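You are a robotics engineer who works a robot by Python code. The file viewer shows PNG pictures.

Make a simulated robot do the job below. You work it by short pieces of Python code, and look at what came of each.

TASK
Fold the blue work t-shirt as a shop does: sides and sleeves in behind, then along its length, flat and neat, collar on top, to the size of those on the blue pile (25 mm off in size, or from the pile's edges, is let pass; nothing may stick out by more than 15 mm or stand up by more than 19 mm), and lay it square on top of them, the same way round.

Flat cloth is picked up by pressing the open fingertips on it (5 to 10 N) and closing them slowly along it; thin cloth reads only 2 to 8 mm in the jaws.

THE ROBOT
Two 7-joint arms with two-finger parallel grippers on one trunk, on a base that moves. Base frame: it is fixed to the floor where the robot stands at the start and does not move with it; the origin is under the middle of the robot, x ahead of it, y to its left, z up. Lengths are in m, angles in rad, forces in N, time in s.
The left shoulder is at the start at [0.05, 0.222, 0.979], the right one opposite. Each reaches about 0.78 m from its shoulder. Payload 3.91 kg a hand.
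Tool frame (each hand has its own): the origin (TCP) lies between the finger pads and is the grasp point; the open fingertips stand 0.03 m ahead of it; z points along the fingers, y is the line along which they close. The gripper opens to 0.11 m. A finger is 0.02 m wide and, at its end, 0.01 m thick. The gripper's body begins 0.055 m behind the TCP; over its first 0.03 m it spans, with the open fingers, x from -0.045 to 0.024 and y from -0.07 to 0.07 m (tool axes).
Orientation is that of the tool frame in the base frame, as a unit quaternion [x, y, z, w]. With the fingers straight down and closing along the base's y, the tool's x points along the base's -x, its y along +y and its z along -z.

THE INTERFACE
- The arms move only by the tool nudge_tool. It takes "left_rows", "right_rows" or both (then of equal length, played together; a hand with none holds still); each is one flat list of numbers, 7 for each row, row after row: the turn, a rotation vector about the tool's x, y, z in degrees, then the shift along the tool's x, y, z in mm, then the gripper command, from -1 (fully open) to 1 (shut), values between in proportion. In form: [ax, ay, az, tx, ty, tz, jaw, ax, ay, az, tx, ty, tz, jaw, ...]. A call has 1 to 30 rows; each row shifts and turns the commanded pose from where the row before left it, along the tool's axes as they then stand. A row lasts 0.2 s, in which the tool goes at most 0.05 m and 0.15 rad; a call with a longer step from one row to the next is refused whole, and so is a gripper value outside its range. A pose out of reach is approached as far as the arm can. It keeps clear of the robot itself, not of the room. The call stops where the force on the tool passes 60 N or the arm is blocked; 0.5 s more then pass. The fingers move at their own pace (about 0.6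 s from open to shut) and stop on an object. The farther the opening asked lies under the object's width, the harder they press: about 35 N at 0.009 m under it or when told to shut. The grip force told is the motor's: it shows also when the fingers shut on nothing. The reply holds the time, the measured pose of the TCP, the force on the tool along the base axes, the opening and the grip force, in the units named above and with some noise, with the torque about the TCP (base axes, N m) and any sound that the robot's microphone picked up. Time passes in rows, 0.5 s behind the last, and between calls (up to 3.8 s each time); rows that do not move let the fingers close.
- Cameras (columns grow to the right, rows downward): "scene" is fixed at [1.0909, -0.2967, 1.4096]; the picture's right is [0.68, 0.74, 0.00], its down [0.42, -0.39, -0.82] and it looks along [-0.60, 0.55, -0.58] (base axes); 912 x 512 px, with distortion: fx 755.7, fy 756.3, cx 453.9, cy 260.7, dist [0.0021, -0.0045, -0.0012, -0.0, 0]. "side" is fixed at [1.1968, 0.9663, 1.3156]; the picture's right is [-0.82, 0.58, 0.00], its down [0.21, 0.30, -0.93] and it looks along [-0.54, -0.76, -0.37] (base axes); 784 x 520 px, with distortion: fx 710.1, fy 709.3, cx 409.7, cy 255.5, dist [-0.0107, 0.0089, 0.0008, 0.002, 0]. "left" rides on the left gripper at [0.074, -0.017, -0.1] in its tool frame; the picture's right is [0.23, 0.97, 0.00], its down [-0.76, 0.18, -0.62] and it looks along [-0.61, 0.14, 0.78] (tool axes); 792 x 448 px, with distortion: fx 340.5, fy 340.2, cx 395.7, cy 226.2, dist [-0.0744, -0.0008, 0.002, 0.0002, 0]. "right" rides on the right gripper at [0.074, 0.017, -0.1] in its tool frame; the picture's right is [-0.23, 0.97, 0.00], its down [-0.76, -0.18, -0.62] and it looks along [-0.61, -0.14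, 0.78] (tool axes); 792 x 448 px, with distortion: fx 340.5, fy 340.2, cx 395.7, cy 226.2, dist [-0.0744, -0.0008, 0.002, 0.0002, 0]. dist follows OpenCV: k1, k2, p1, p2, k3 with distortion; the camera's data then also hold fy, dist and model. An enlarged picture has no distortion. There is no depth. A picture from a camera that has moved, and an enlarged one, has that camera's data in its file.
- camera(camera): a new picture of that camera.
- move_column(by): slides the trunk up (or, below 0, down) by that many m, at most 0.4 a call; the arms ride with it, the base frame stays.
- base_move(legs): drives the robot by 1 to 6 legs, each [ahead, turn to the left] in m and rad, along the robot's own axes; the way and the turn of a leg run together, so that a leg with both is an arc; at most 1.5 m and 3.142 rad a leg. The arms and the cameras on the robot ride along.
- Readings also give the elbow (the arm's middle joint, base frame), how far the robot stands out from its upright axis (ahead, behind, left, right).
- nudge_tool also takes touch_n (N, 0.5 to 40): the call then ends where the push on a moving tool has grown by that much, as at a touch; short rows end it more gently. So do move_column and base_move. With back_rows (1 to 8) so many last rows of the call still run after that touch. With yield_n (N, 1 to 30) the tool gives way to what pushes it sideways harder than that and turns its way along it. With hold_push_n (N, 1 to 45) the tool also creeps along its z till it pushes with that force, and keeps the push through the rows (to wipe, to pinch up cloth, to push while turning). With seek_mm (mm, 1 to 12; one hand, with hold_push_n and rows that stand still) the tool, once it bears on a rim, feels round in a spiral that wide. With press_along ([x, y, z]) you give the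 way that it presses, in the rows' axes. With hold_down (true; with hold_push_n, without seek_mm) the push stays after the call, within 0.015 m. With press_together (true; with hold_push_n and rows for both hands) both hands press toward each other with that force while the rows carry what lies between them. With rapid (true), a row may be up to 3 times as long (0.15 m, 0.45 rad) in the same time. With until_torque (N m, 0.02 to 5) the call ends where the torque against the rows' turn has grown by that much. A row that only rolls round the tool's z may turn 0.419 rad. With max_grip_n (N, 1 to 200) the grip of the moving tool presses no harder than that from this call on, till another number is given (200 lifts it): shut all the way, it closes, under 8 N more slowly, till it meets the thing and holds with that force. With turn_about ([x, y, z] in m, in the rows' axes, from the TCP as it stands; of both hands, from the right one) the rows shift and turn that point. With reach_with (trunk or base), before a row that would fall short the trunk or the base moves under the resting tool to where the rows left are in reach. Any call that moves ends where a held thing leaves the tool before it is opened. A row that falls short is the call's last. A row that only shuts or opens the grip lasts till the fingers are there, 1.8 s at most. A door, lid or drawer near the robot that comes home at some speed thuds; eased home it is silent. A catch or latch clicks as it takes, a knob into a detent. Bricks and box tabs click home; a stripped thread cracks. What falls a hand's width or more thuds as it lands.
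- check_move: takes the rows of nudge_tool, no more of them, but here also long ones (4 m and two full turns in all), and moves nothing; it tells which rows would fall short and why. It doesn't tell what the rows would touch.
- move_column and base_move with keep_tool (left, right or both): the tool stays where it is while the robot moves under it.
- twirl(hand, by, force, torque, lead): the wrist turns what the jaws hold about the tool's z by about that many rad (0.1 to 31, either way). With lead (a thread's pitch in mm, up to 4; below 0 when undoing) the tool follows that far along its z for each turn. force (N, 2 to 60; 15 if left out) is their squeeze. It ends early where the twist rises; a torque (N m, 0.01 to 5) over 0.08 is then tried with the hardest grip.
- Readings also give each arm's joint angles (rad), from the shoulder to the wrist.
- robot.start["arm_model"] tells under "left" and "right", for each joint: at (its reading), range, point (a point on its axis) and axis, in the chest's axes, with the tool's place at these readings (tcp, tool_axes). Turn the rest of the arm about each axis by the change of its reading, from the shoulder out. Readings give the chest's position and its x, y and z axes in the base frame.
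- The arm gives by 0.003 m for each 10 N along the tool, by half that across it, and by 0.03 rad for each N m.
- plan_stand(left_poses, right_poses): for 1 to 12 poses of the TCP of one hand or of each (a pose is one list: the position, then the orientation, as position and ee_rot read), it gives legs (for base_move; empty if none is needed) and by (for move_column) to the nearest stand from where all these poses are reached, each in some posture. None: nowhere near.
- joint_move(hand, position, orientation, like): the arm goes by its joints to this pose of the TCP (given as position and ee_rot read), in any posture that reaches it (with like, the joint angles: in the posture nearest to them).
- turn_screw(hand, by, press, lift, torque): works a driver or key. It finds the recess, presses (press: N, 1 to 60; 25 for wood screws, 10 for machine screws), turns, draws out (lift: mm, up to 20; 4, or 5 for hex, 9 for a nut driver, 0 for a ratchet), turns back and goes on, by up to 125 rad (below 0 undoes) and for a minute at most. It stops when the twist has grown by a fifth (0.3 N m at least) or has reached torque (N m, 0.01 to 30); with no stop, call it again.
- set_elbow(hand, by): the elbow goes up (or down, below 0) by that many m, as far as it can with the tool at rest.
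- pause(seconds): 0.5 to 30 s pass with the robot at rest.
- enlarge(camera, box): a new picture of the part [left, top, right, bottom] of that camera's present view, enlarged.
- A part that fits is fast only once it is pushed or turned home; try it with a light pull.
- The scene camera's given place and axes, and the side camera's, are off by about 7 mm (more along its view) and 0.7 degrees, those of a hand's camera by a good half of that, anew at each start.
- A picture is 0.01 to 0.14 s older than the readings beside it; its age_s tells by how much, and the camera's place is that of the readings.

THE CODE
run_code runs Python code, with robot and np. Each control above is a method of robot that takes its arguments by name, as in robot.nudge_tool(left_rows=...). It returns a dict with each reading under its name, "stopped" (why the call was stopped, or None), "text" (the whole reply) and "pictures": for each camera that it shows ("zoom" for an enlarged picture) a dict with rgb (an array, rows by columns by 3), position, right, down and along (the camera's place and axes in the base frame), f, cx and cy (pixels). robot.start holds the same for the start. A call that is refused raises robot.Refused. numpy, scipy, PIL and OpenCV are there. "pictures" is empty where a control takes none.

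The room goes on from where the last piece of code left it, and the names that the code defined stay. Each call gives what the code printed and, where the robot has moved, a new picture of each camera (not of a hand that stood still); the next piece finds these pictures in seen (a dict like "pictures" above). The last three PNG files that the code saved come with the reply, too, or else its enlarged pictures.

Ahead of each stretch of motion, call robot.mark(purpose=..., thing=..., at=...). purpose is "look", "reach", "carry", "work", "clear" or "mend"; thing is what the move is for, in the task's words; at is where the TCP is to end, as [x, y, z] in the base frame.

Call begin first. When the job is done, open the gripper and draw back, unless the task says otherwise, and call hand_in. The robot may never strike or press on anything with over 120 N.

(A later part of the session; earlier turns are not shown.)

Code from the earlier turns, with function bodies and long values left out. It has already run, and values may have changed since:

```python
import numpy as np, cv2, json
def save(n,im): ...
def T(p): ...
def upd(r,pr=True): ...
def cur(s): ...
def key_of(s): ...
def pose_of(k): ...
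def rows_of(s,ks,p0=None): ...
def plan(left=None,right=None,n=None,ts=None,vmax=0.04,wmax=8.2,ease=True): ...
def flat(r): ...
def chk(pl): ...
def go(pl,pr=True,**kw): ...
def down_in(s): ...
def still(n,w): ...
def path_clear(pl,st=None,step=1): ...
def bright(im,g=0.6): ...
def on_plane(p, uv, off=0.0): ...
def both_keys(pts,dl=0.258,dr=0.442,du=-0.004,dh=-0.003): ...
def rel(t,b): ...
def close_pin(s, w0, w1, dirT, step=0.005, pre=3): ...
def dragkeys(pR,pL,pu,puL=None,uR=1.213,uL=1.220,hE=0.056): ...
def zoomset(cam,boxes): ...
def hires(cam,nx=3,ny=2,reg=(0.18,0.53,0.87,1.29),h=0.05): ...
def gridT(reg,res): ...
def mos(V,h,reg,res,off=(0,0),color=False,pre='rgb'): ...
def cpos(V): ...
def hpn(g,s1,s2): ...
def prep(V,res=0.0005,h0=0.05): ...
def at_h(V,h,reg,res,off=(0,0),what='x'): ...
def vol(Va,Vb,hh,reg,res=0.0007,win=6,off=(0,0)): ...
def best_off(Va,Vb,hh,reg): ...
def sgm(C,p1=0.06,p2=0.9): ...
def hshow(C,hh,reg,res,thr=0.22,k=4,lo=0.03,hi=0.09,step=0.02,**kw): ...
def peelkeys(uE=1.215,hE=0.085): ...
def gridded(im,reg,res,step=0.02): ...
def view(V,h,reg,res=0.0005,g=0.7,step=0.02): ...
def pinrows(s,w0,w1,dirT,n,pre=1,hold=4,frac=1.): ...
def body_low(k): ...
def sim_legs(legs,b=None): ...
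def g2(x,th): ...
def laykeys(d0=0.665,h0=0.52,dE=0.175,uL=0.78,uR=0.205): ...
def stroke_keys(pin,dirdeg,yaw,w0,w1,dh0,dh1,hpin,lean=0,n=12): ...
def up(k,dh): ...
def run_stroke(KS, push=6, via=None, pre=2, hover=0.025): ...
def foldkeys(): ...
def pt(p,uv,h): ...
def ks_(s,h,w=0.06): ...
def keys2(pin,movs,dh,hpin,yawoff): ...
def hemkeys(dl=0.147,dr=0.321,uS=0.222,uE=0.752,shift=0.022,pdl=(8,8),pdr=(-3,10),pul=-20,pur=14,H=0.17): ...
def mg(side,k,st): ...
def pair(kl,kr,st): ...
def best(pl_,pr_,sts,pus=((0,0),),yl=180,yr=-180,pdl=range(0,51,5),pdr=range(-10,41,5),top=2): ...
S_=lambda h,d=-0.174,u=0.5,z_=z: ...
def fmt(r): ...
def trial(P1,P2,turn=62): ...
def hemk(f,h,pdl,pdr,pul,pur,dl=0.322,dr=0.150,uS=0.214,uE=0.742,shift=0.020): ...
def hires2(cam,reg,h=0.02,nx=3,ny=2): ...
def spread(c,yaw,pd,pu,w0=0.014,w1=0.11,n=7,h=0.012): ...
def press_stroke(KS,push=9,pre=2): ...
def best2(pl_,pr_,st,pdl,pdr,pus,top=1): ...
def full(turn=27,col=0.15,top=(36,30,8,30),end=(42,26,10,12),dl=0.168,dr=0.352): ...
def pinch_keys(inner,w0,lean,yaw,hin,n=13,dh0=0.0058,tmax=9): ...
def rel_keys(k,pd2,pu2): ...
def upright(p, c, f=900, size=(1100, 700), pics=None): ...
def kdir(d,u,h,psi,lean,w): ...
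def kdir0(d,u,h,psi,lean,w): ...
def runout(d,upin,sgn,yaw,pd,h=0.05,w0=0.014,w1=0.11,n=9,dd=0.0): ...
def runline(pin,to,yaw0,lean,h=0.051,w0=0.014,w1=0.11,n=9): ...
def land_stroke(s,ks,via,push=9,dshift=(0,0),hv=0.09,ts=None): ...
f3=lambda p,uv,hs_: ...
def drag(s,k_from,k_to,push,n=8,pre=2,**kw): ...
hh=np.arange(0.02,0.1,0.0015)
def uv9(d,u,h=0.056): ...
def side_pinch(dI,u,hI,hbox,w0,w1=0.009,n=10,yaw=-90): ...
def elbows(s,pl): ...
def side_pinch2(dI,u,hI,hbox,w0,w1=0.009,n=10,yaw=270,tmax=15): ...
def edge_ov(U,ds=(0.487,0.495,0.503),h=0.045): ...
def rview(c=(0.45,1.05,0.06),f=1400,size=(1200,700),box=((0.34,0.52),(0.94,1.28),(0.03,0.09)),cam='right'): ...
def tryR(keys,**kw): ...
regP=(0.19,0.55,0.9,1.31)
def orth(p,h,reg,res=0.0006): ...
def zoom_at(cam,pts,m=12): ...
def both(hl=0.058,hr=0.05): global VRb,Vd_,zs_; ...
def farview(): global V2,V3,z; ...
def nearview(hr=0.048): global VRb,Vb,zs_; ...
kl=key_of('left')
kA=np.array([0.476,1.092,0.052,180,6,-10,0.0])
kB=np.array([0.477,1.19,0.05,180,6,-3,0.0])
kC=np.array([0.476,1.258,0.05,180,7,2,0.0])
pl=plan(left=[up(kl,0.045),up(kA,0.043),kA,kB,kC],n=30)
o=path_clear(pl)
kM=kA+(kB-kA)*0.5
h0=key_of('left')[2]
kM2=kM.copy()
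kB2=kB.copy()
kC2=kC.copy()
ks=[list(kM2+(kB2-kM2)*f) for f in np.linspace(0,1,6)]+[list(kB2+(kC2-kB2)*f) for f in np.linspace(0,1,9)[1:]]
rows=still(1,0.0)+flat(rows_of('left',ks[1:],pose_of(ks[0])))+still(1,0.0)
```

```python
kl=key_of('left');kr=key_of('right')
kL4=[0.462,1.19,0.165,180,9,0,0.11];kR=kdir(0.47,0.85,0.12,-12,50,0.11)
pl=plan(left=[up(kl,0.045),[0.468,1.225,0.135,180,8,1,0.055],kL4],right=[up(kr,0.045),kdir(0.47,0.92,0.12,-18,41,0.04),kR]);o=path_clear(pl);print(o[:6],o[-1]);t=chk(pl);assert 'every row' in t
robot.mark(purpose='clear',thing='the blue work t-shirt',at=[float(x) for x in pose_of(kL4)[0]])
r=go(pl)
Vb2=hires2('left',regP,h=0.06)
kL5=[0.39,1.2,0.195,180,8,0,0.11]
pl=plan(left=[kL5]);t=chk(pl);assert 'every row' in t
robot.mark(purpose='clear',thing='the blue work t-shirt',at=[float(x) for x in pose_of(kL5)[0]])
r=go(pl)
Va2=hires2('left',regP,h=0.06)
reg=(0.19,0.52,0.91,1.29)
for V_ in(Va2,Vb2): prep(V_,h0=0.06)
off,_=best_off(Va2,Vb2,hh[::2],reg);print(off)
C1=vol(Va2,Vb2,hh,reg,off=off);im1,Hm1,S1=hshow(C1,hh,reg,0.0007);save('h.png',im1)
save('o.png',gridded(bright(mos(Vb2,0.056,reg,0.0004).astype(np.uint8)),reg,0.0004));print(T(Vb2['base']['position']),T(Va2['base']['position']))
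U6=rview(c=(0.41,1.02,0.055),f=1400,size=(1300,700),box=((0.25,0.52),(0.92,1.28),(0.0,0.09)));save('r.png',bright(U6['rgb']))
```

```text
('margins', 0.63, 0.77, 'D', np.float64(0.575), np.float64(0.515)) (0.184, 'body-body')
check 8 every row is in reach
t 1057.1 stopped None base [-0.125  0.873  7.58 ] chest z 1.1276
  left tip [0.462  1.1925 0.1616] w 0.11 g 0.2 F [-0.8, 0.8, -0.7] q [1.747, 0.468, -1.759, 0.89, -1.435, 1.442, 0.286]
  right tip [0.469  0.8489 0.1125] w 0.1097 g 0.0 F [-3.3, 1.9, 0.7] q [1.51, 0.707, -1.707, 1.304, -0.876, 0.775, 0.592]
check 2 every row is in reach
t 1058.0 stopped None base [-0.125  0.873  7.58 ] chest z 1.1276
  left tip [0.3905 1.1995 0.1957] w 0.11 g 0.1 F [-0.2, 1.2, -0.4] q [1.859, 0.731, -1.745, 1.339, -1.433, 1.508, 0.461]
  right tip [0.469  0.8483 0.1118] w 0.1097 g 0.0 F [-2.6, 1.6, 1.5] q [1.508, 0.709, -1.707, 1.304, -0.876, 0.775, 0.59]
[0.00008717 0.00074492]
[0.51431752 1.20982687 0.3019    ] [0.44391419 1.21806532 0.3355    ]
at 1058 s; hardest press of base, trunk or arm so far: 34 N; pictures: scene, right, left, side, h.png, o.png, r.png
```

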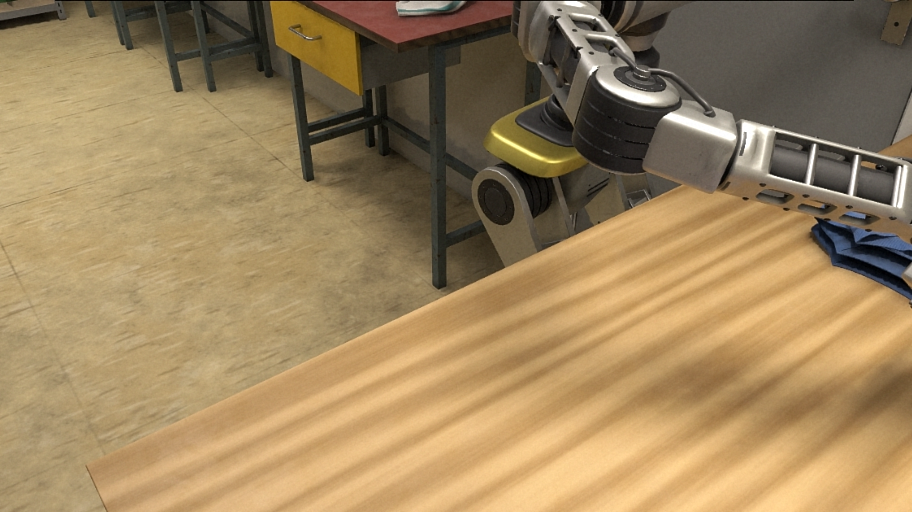

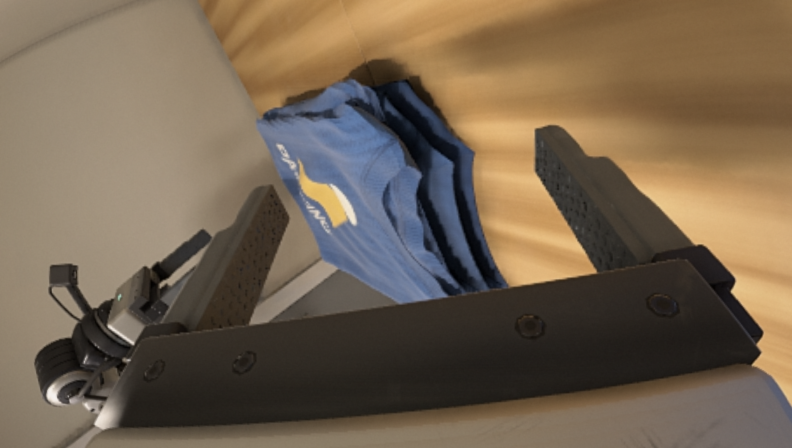

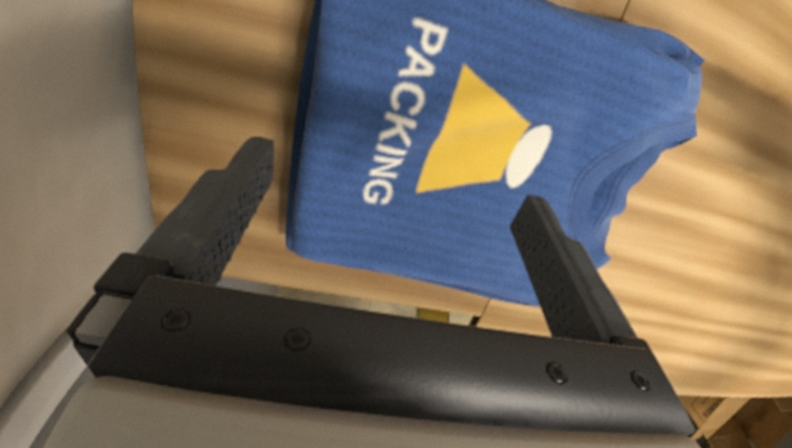

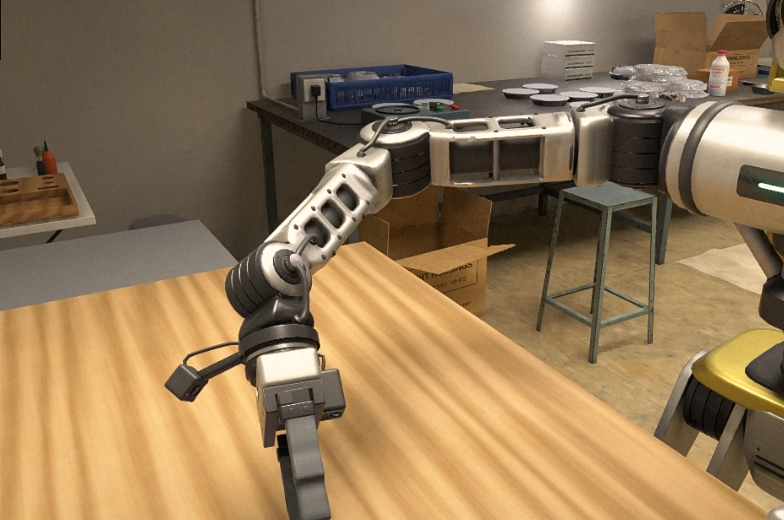

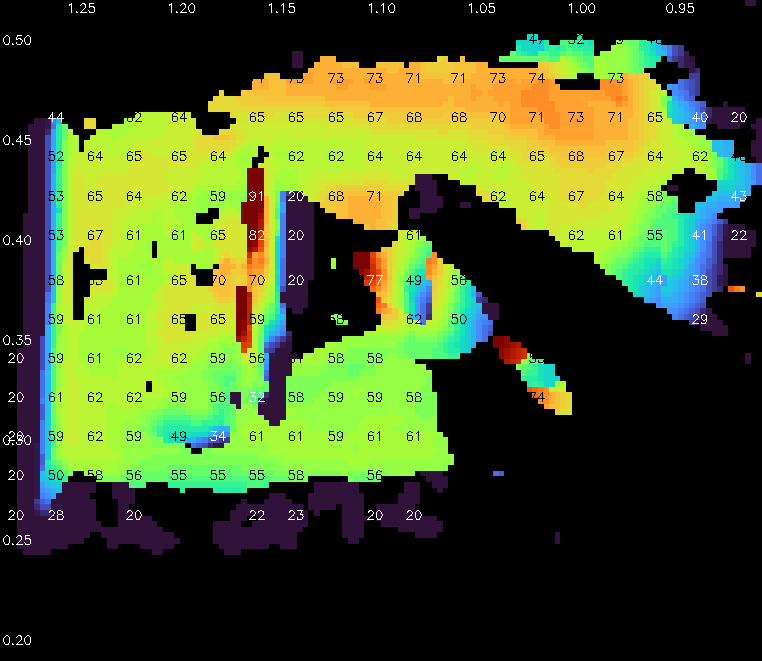

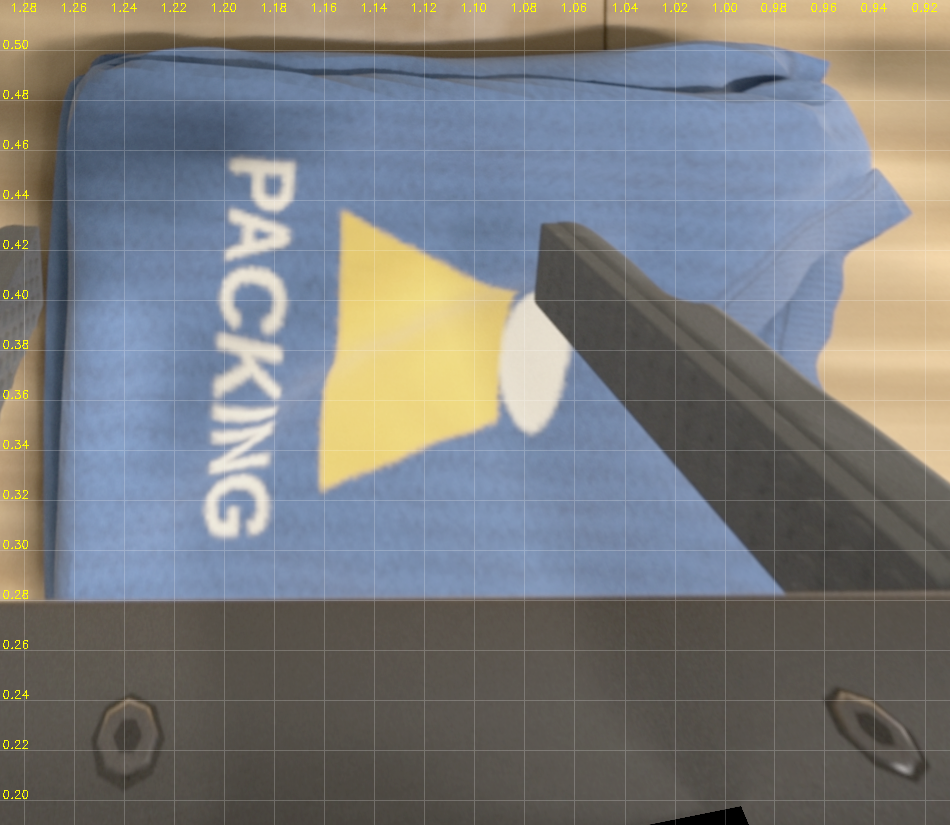

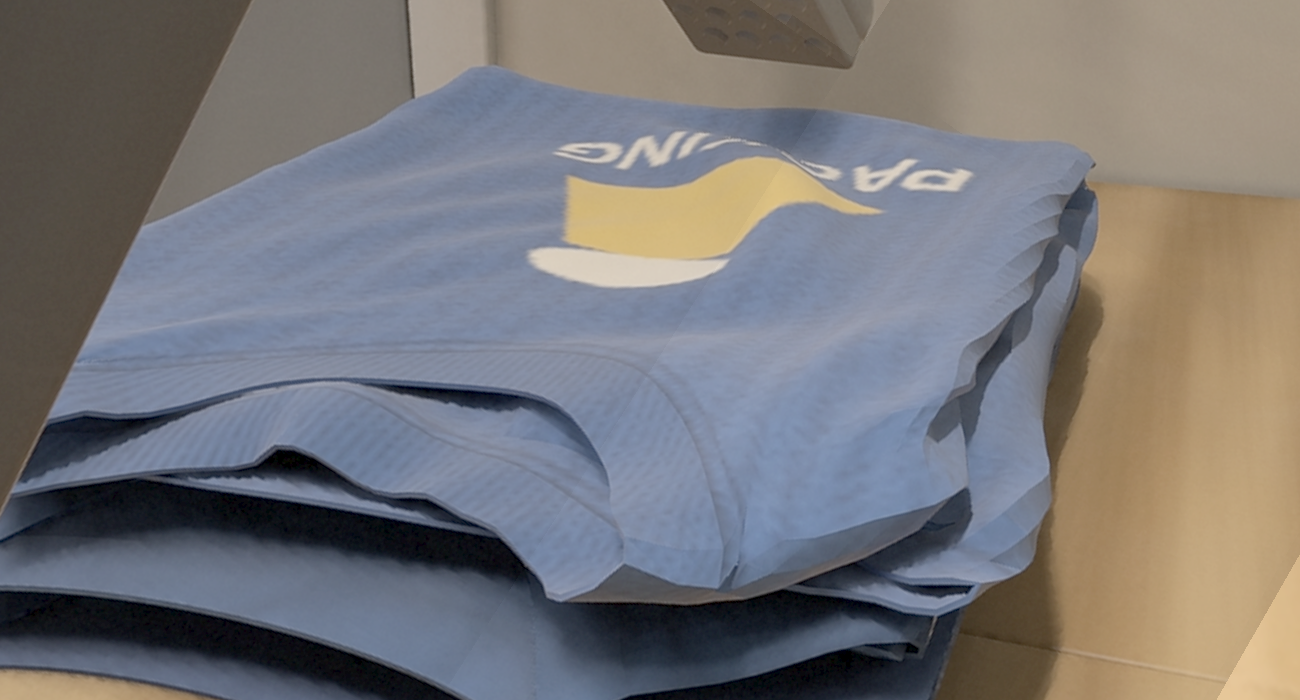

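```python
print(key_of('left'), key_of('right'))
kl=list(key_of('left'))
kl2=[0.33,1.15,0.25]+list(kl[3:6])+[0.11]
kr2=kdir(0.44,0.80,0.17,-12,45,0.11)
pl=plan(left=[kl2],right=[kr2])
print(chk(pl))
print(path_clear(pl))
try:
    print(elbows('left',pl)); print(elbows('right',pl))
except Exception as e: print('err',e)
```

```text
[  0.39048588   1.19954377   0.19572078 179.82700509   8.38590309  -0.07213696   0.11      ] [   0.46897955    0.84834446    0.11184793 -192.22362912    9.92342719   47.80271824    0.11      ]
check 3 every row is in reach
every row is in reach
('margins', 0.85, 1.3, 'D', np.float64(0.465), np.float64(0.476), [0.312, 0.312, 0.312], (0.312, 'body-body'))
[[0.08  1.309 0.433]
 [0.067 1.312 0.448]
 [0.059 1.312 0.458]]
[[0.2   0.497 0.283]
 [0.19  0.48  0.297]
 [0.182 0.468 0.326]]
at 1058 s; hardest press of base, trunk or arm so far: 34 N; pictures: scene, side
```

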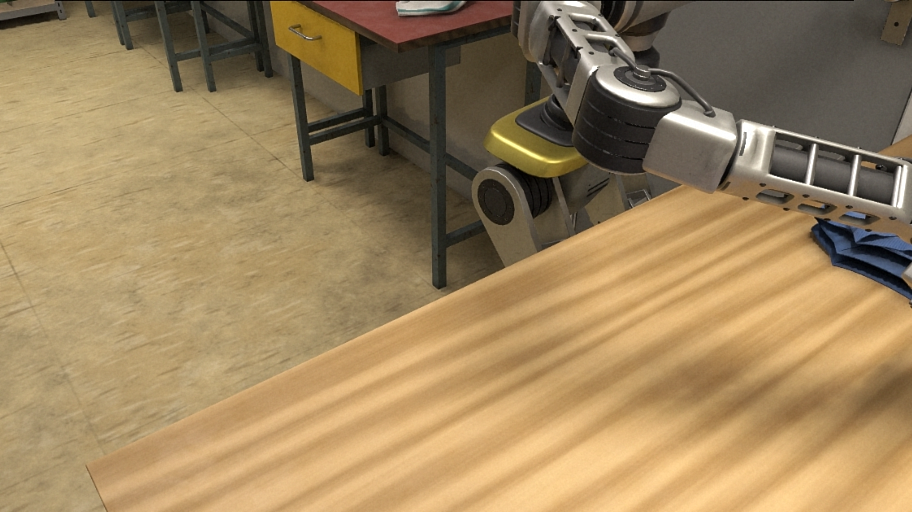

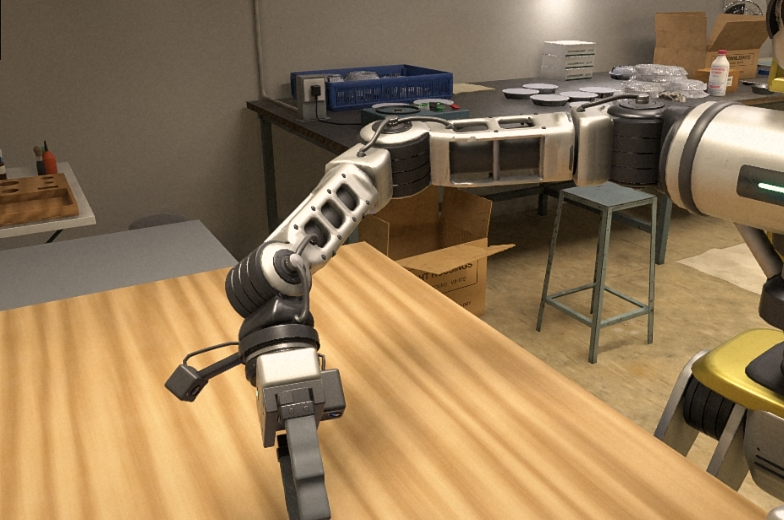

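```python
from PIL import Image
for c in ['left','right']:
    r=robot.camera(camera=c)
    Image.fromarray(r['pictures'][c]['rgb']).resize((1584,896),Image.LANCZOS).save(f'/tmp/final_{c}.png')
```

```text
at 1058 s; hardest press of base, trunk or arm so far: 34 N; pictures: final_left.png, final_right.png
```

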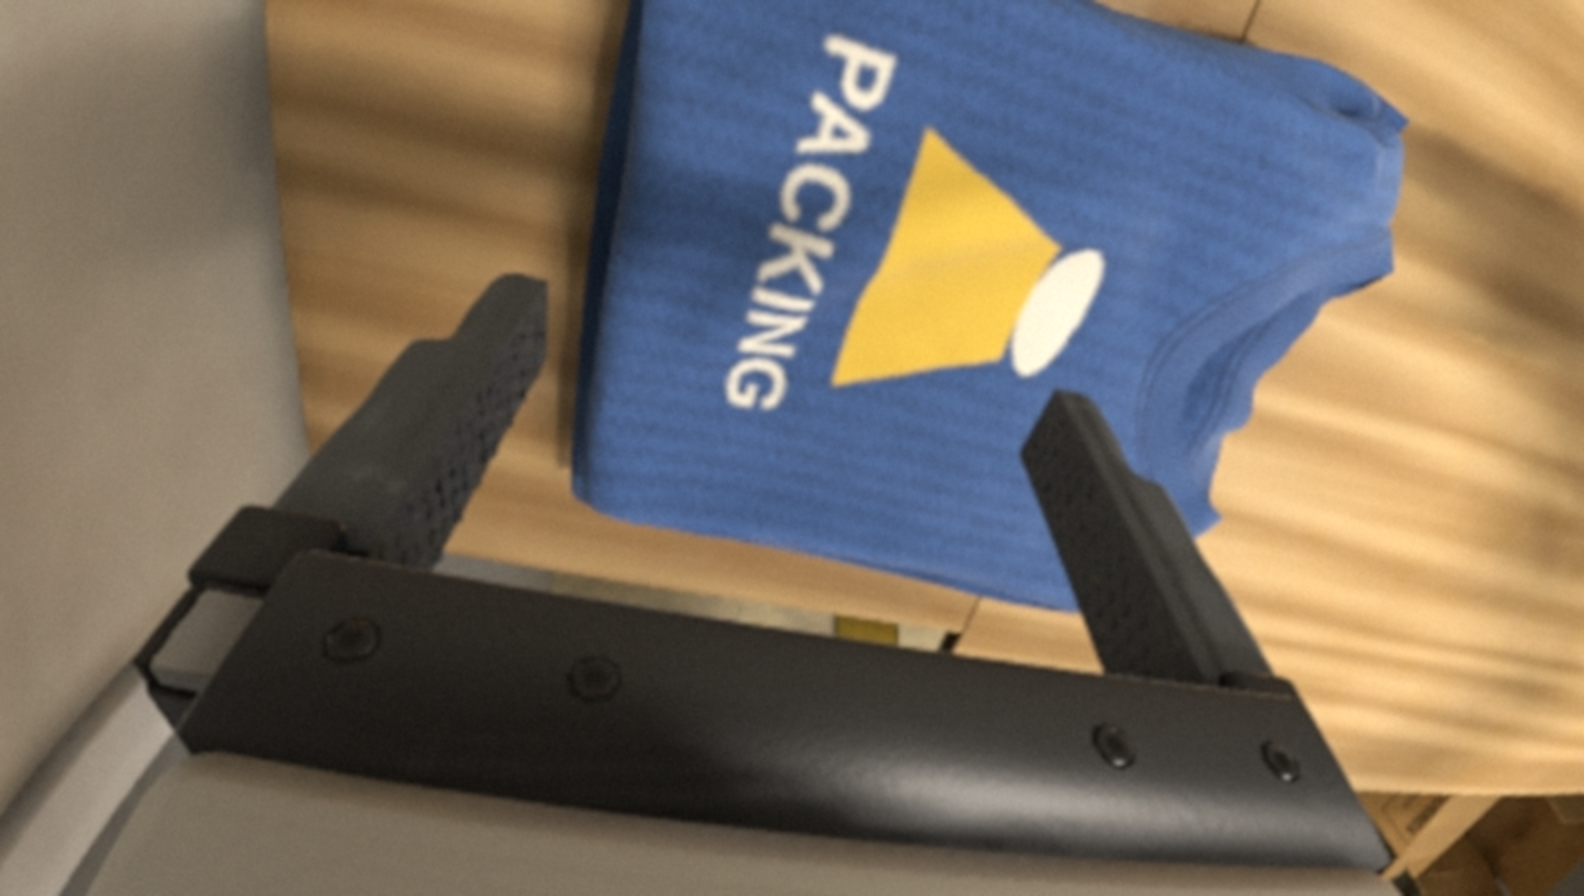

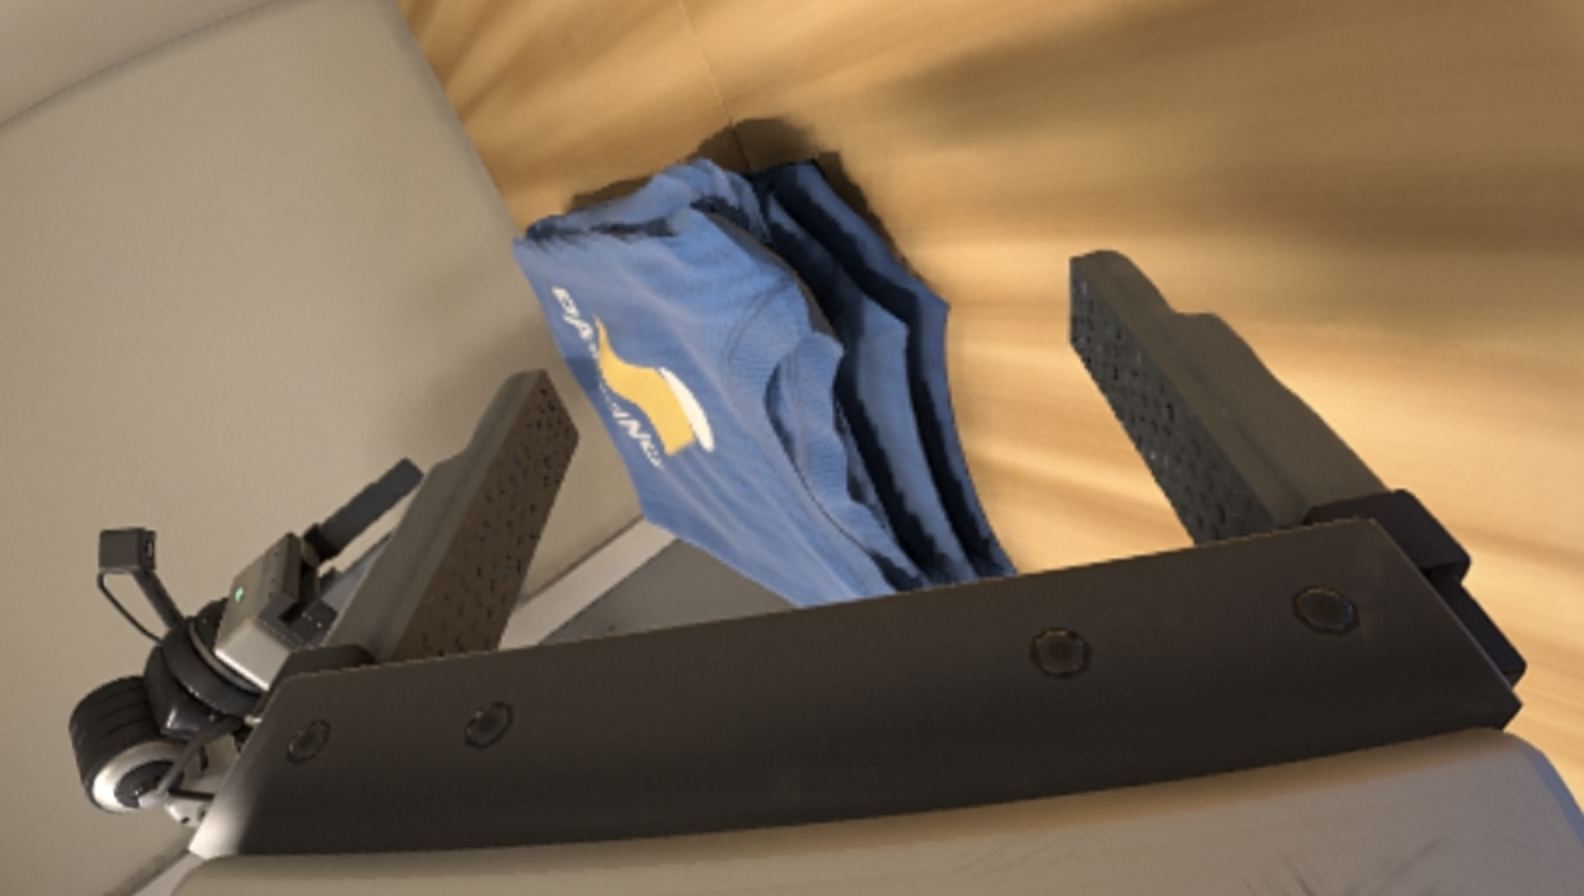

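```python
robot.mark(purpose="clear",thing="blue work t-shirt on the blue pile",at=[float(x) for x in pose_of(kl2)[0]])
r=go(pl)
print(key_of('left'), key_of('right'))
for c in ['left','right']:
    r=robot.camera(camera=c)
    Image.fromarray(r['pictures'][c]['rgb']).resize((1584,896),Image.LANCZOS).save(f'/tmp/final_{c}.png')
```

```text
t 1059.5 stopped None base [-0.125  0.873  7.58 ] chest z 1.1286
  left tip [0.3302 1.151  0.2501] w 0.11 g 0.0 F [0.0, 1.3, 0.0] q [1.998, 0.789, -1.709, 1.62, -1.353, 1.613, 0.693]
  right tip [0.4405 0.8    0.1709] w 0.1097 g 0.1 F [-2.4, 1.9, -0.3] q [1.679, 0.883, -1.738, 1.497, -0.934, 0.89, 0.728]
[  0.33020712   1.1510383    0.25010415 179.94178468   8.16337286  -0.1891547    0.11      ] [   0.44048673    0.8000487     0.17086875 -192.2399861     9.45457355   44.22152181    0.11      ]
at 1060 s; hardest press of base, trunk or arm so far: 34 N; pictures: scene, right, left, side, final_left.png, final_right.png
```

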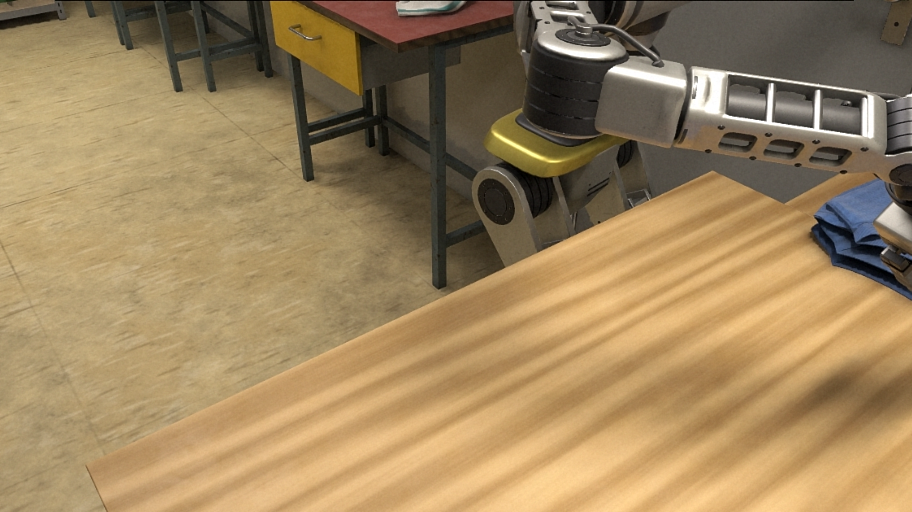

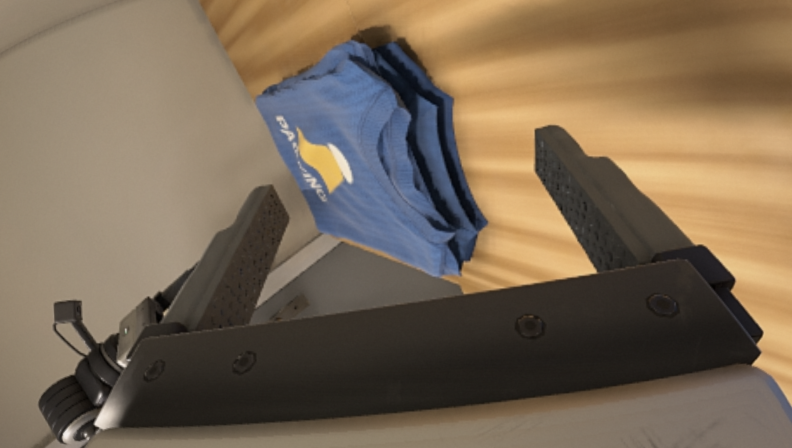

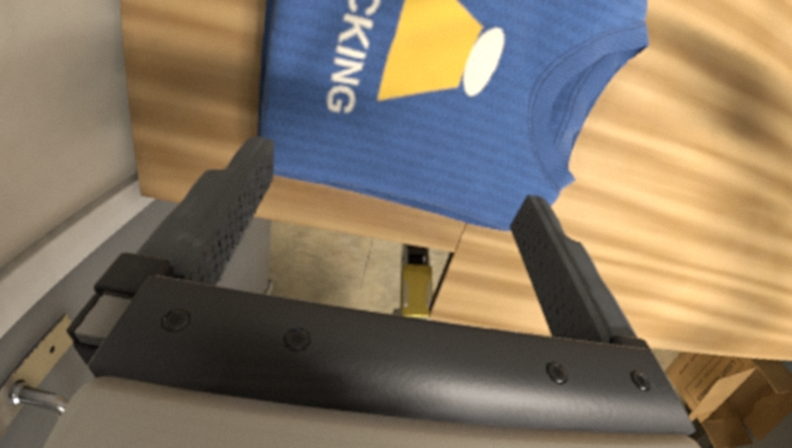

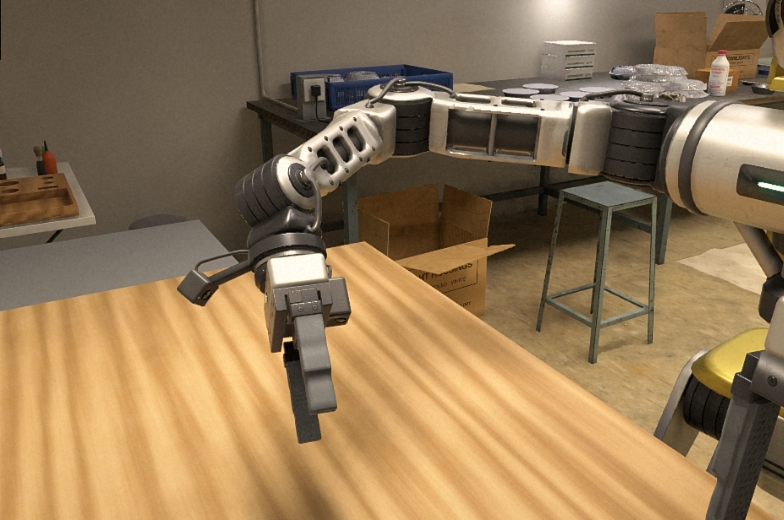

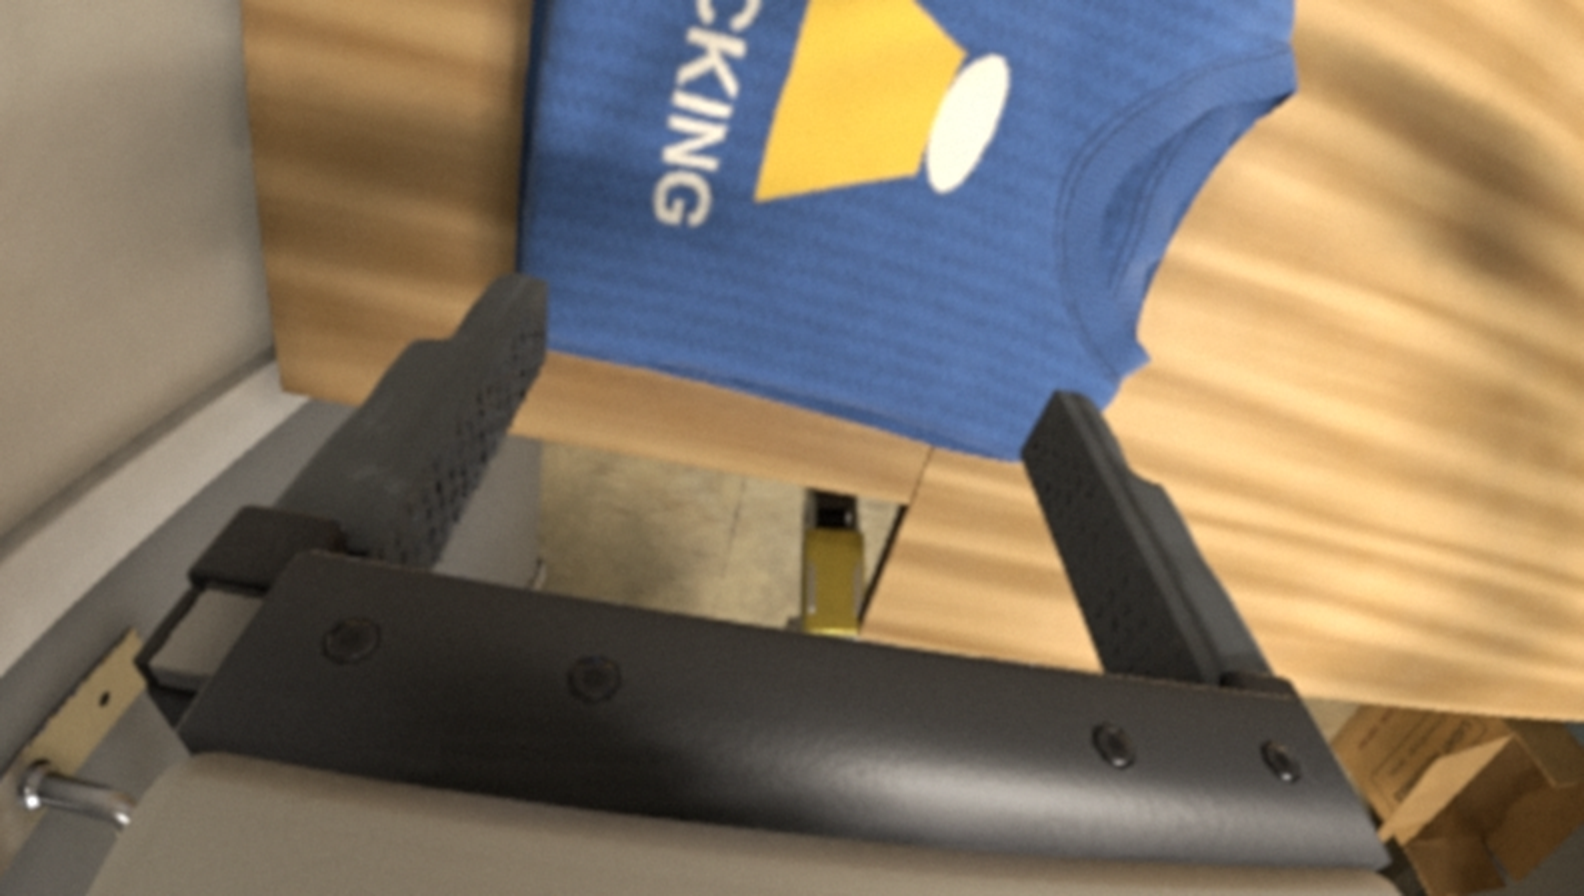

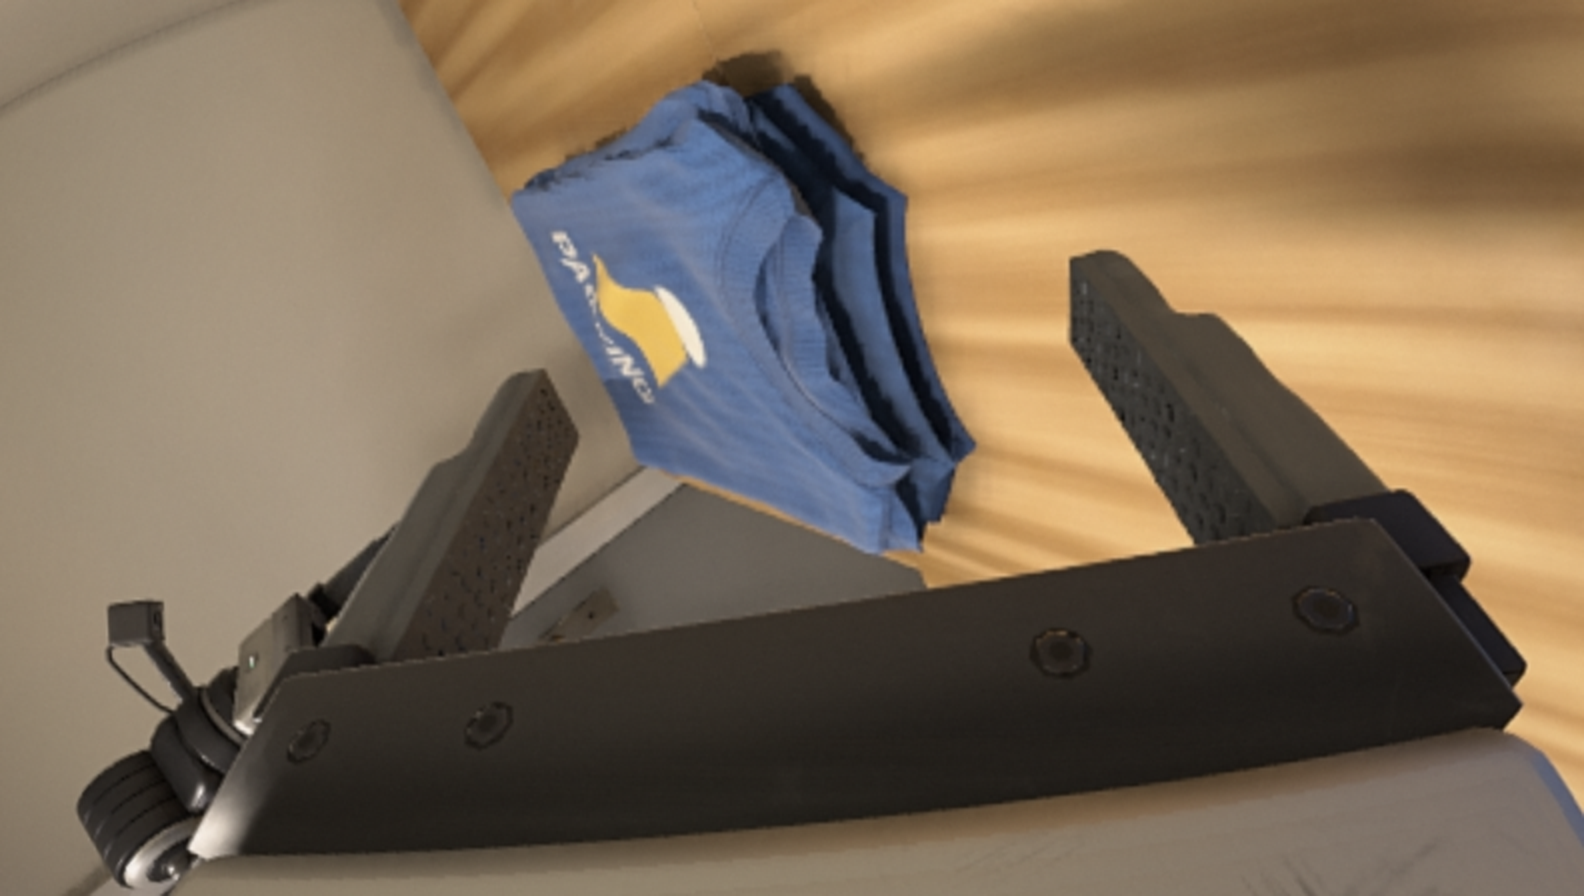

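Request:
hand_in()

```text
Handed in.
```

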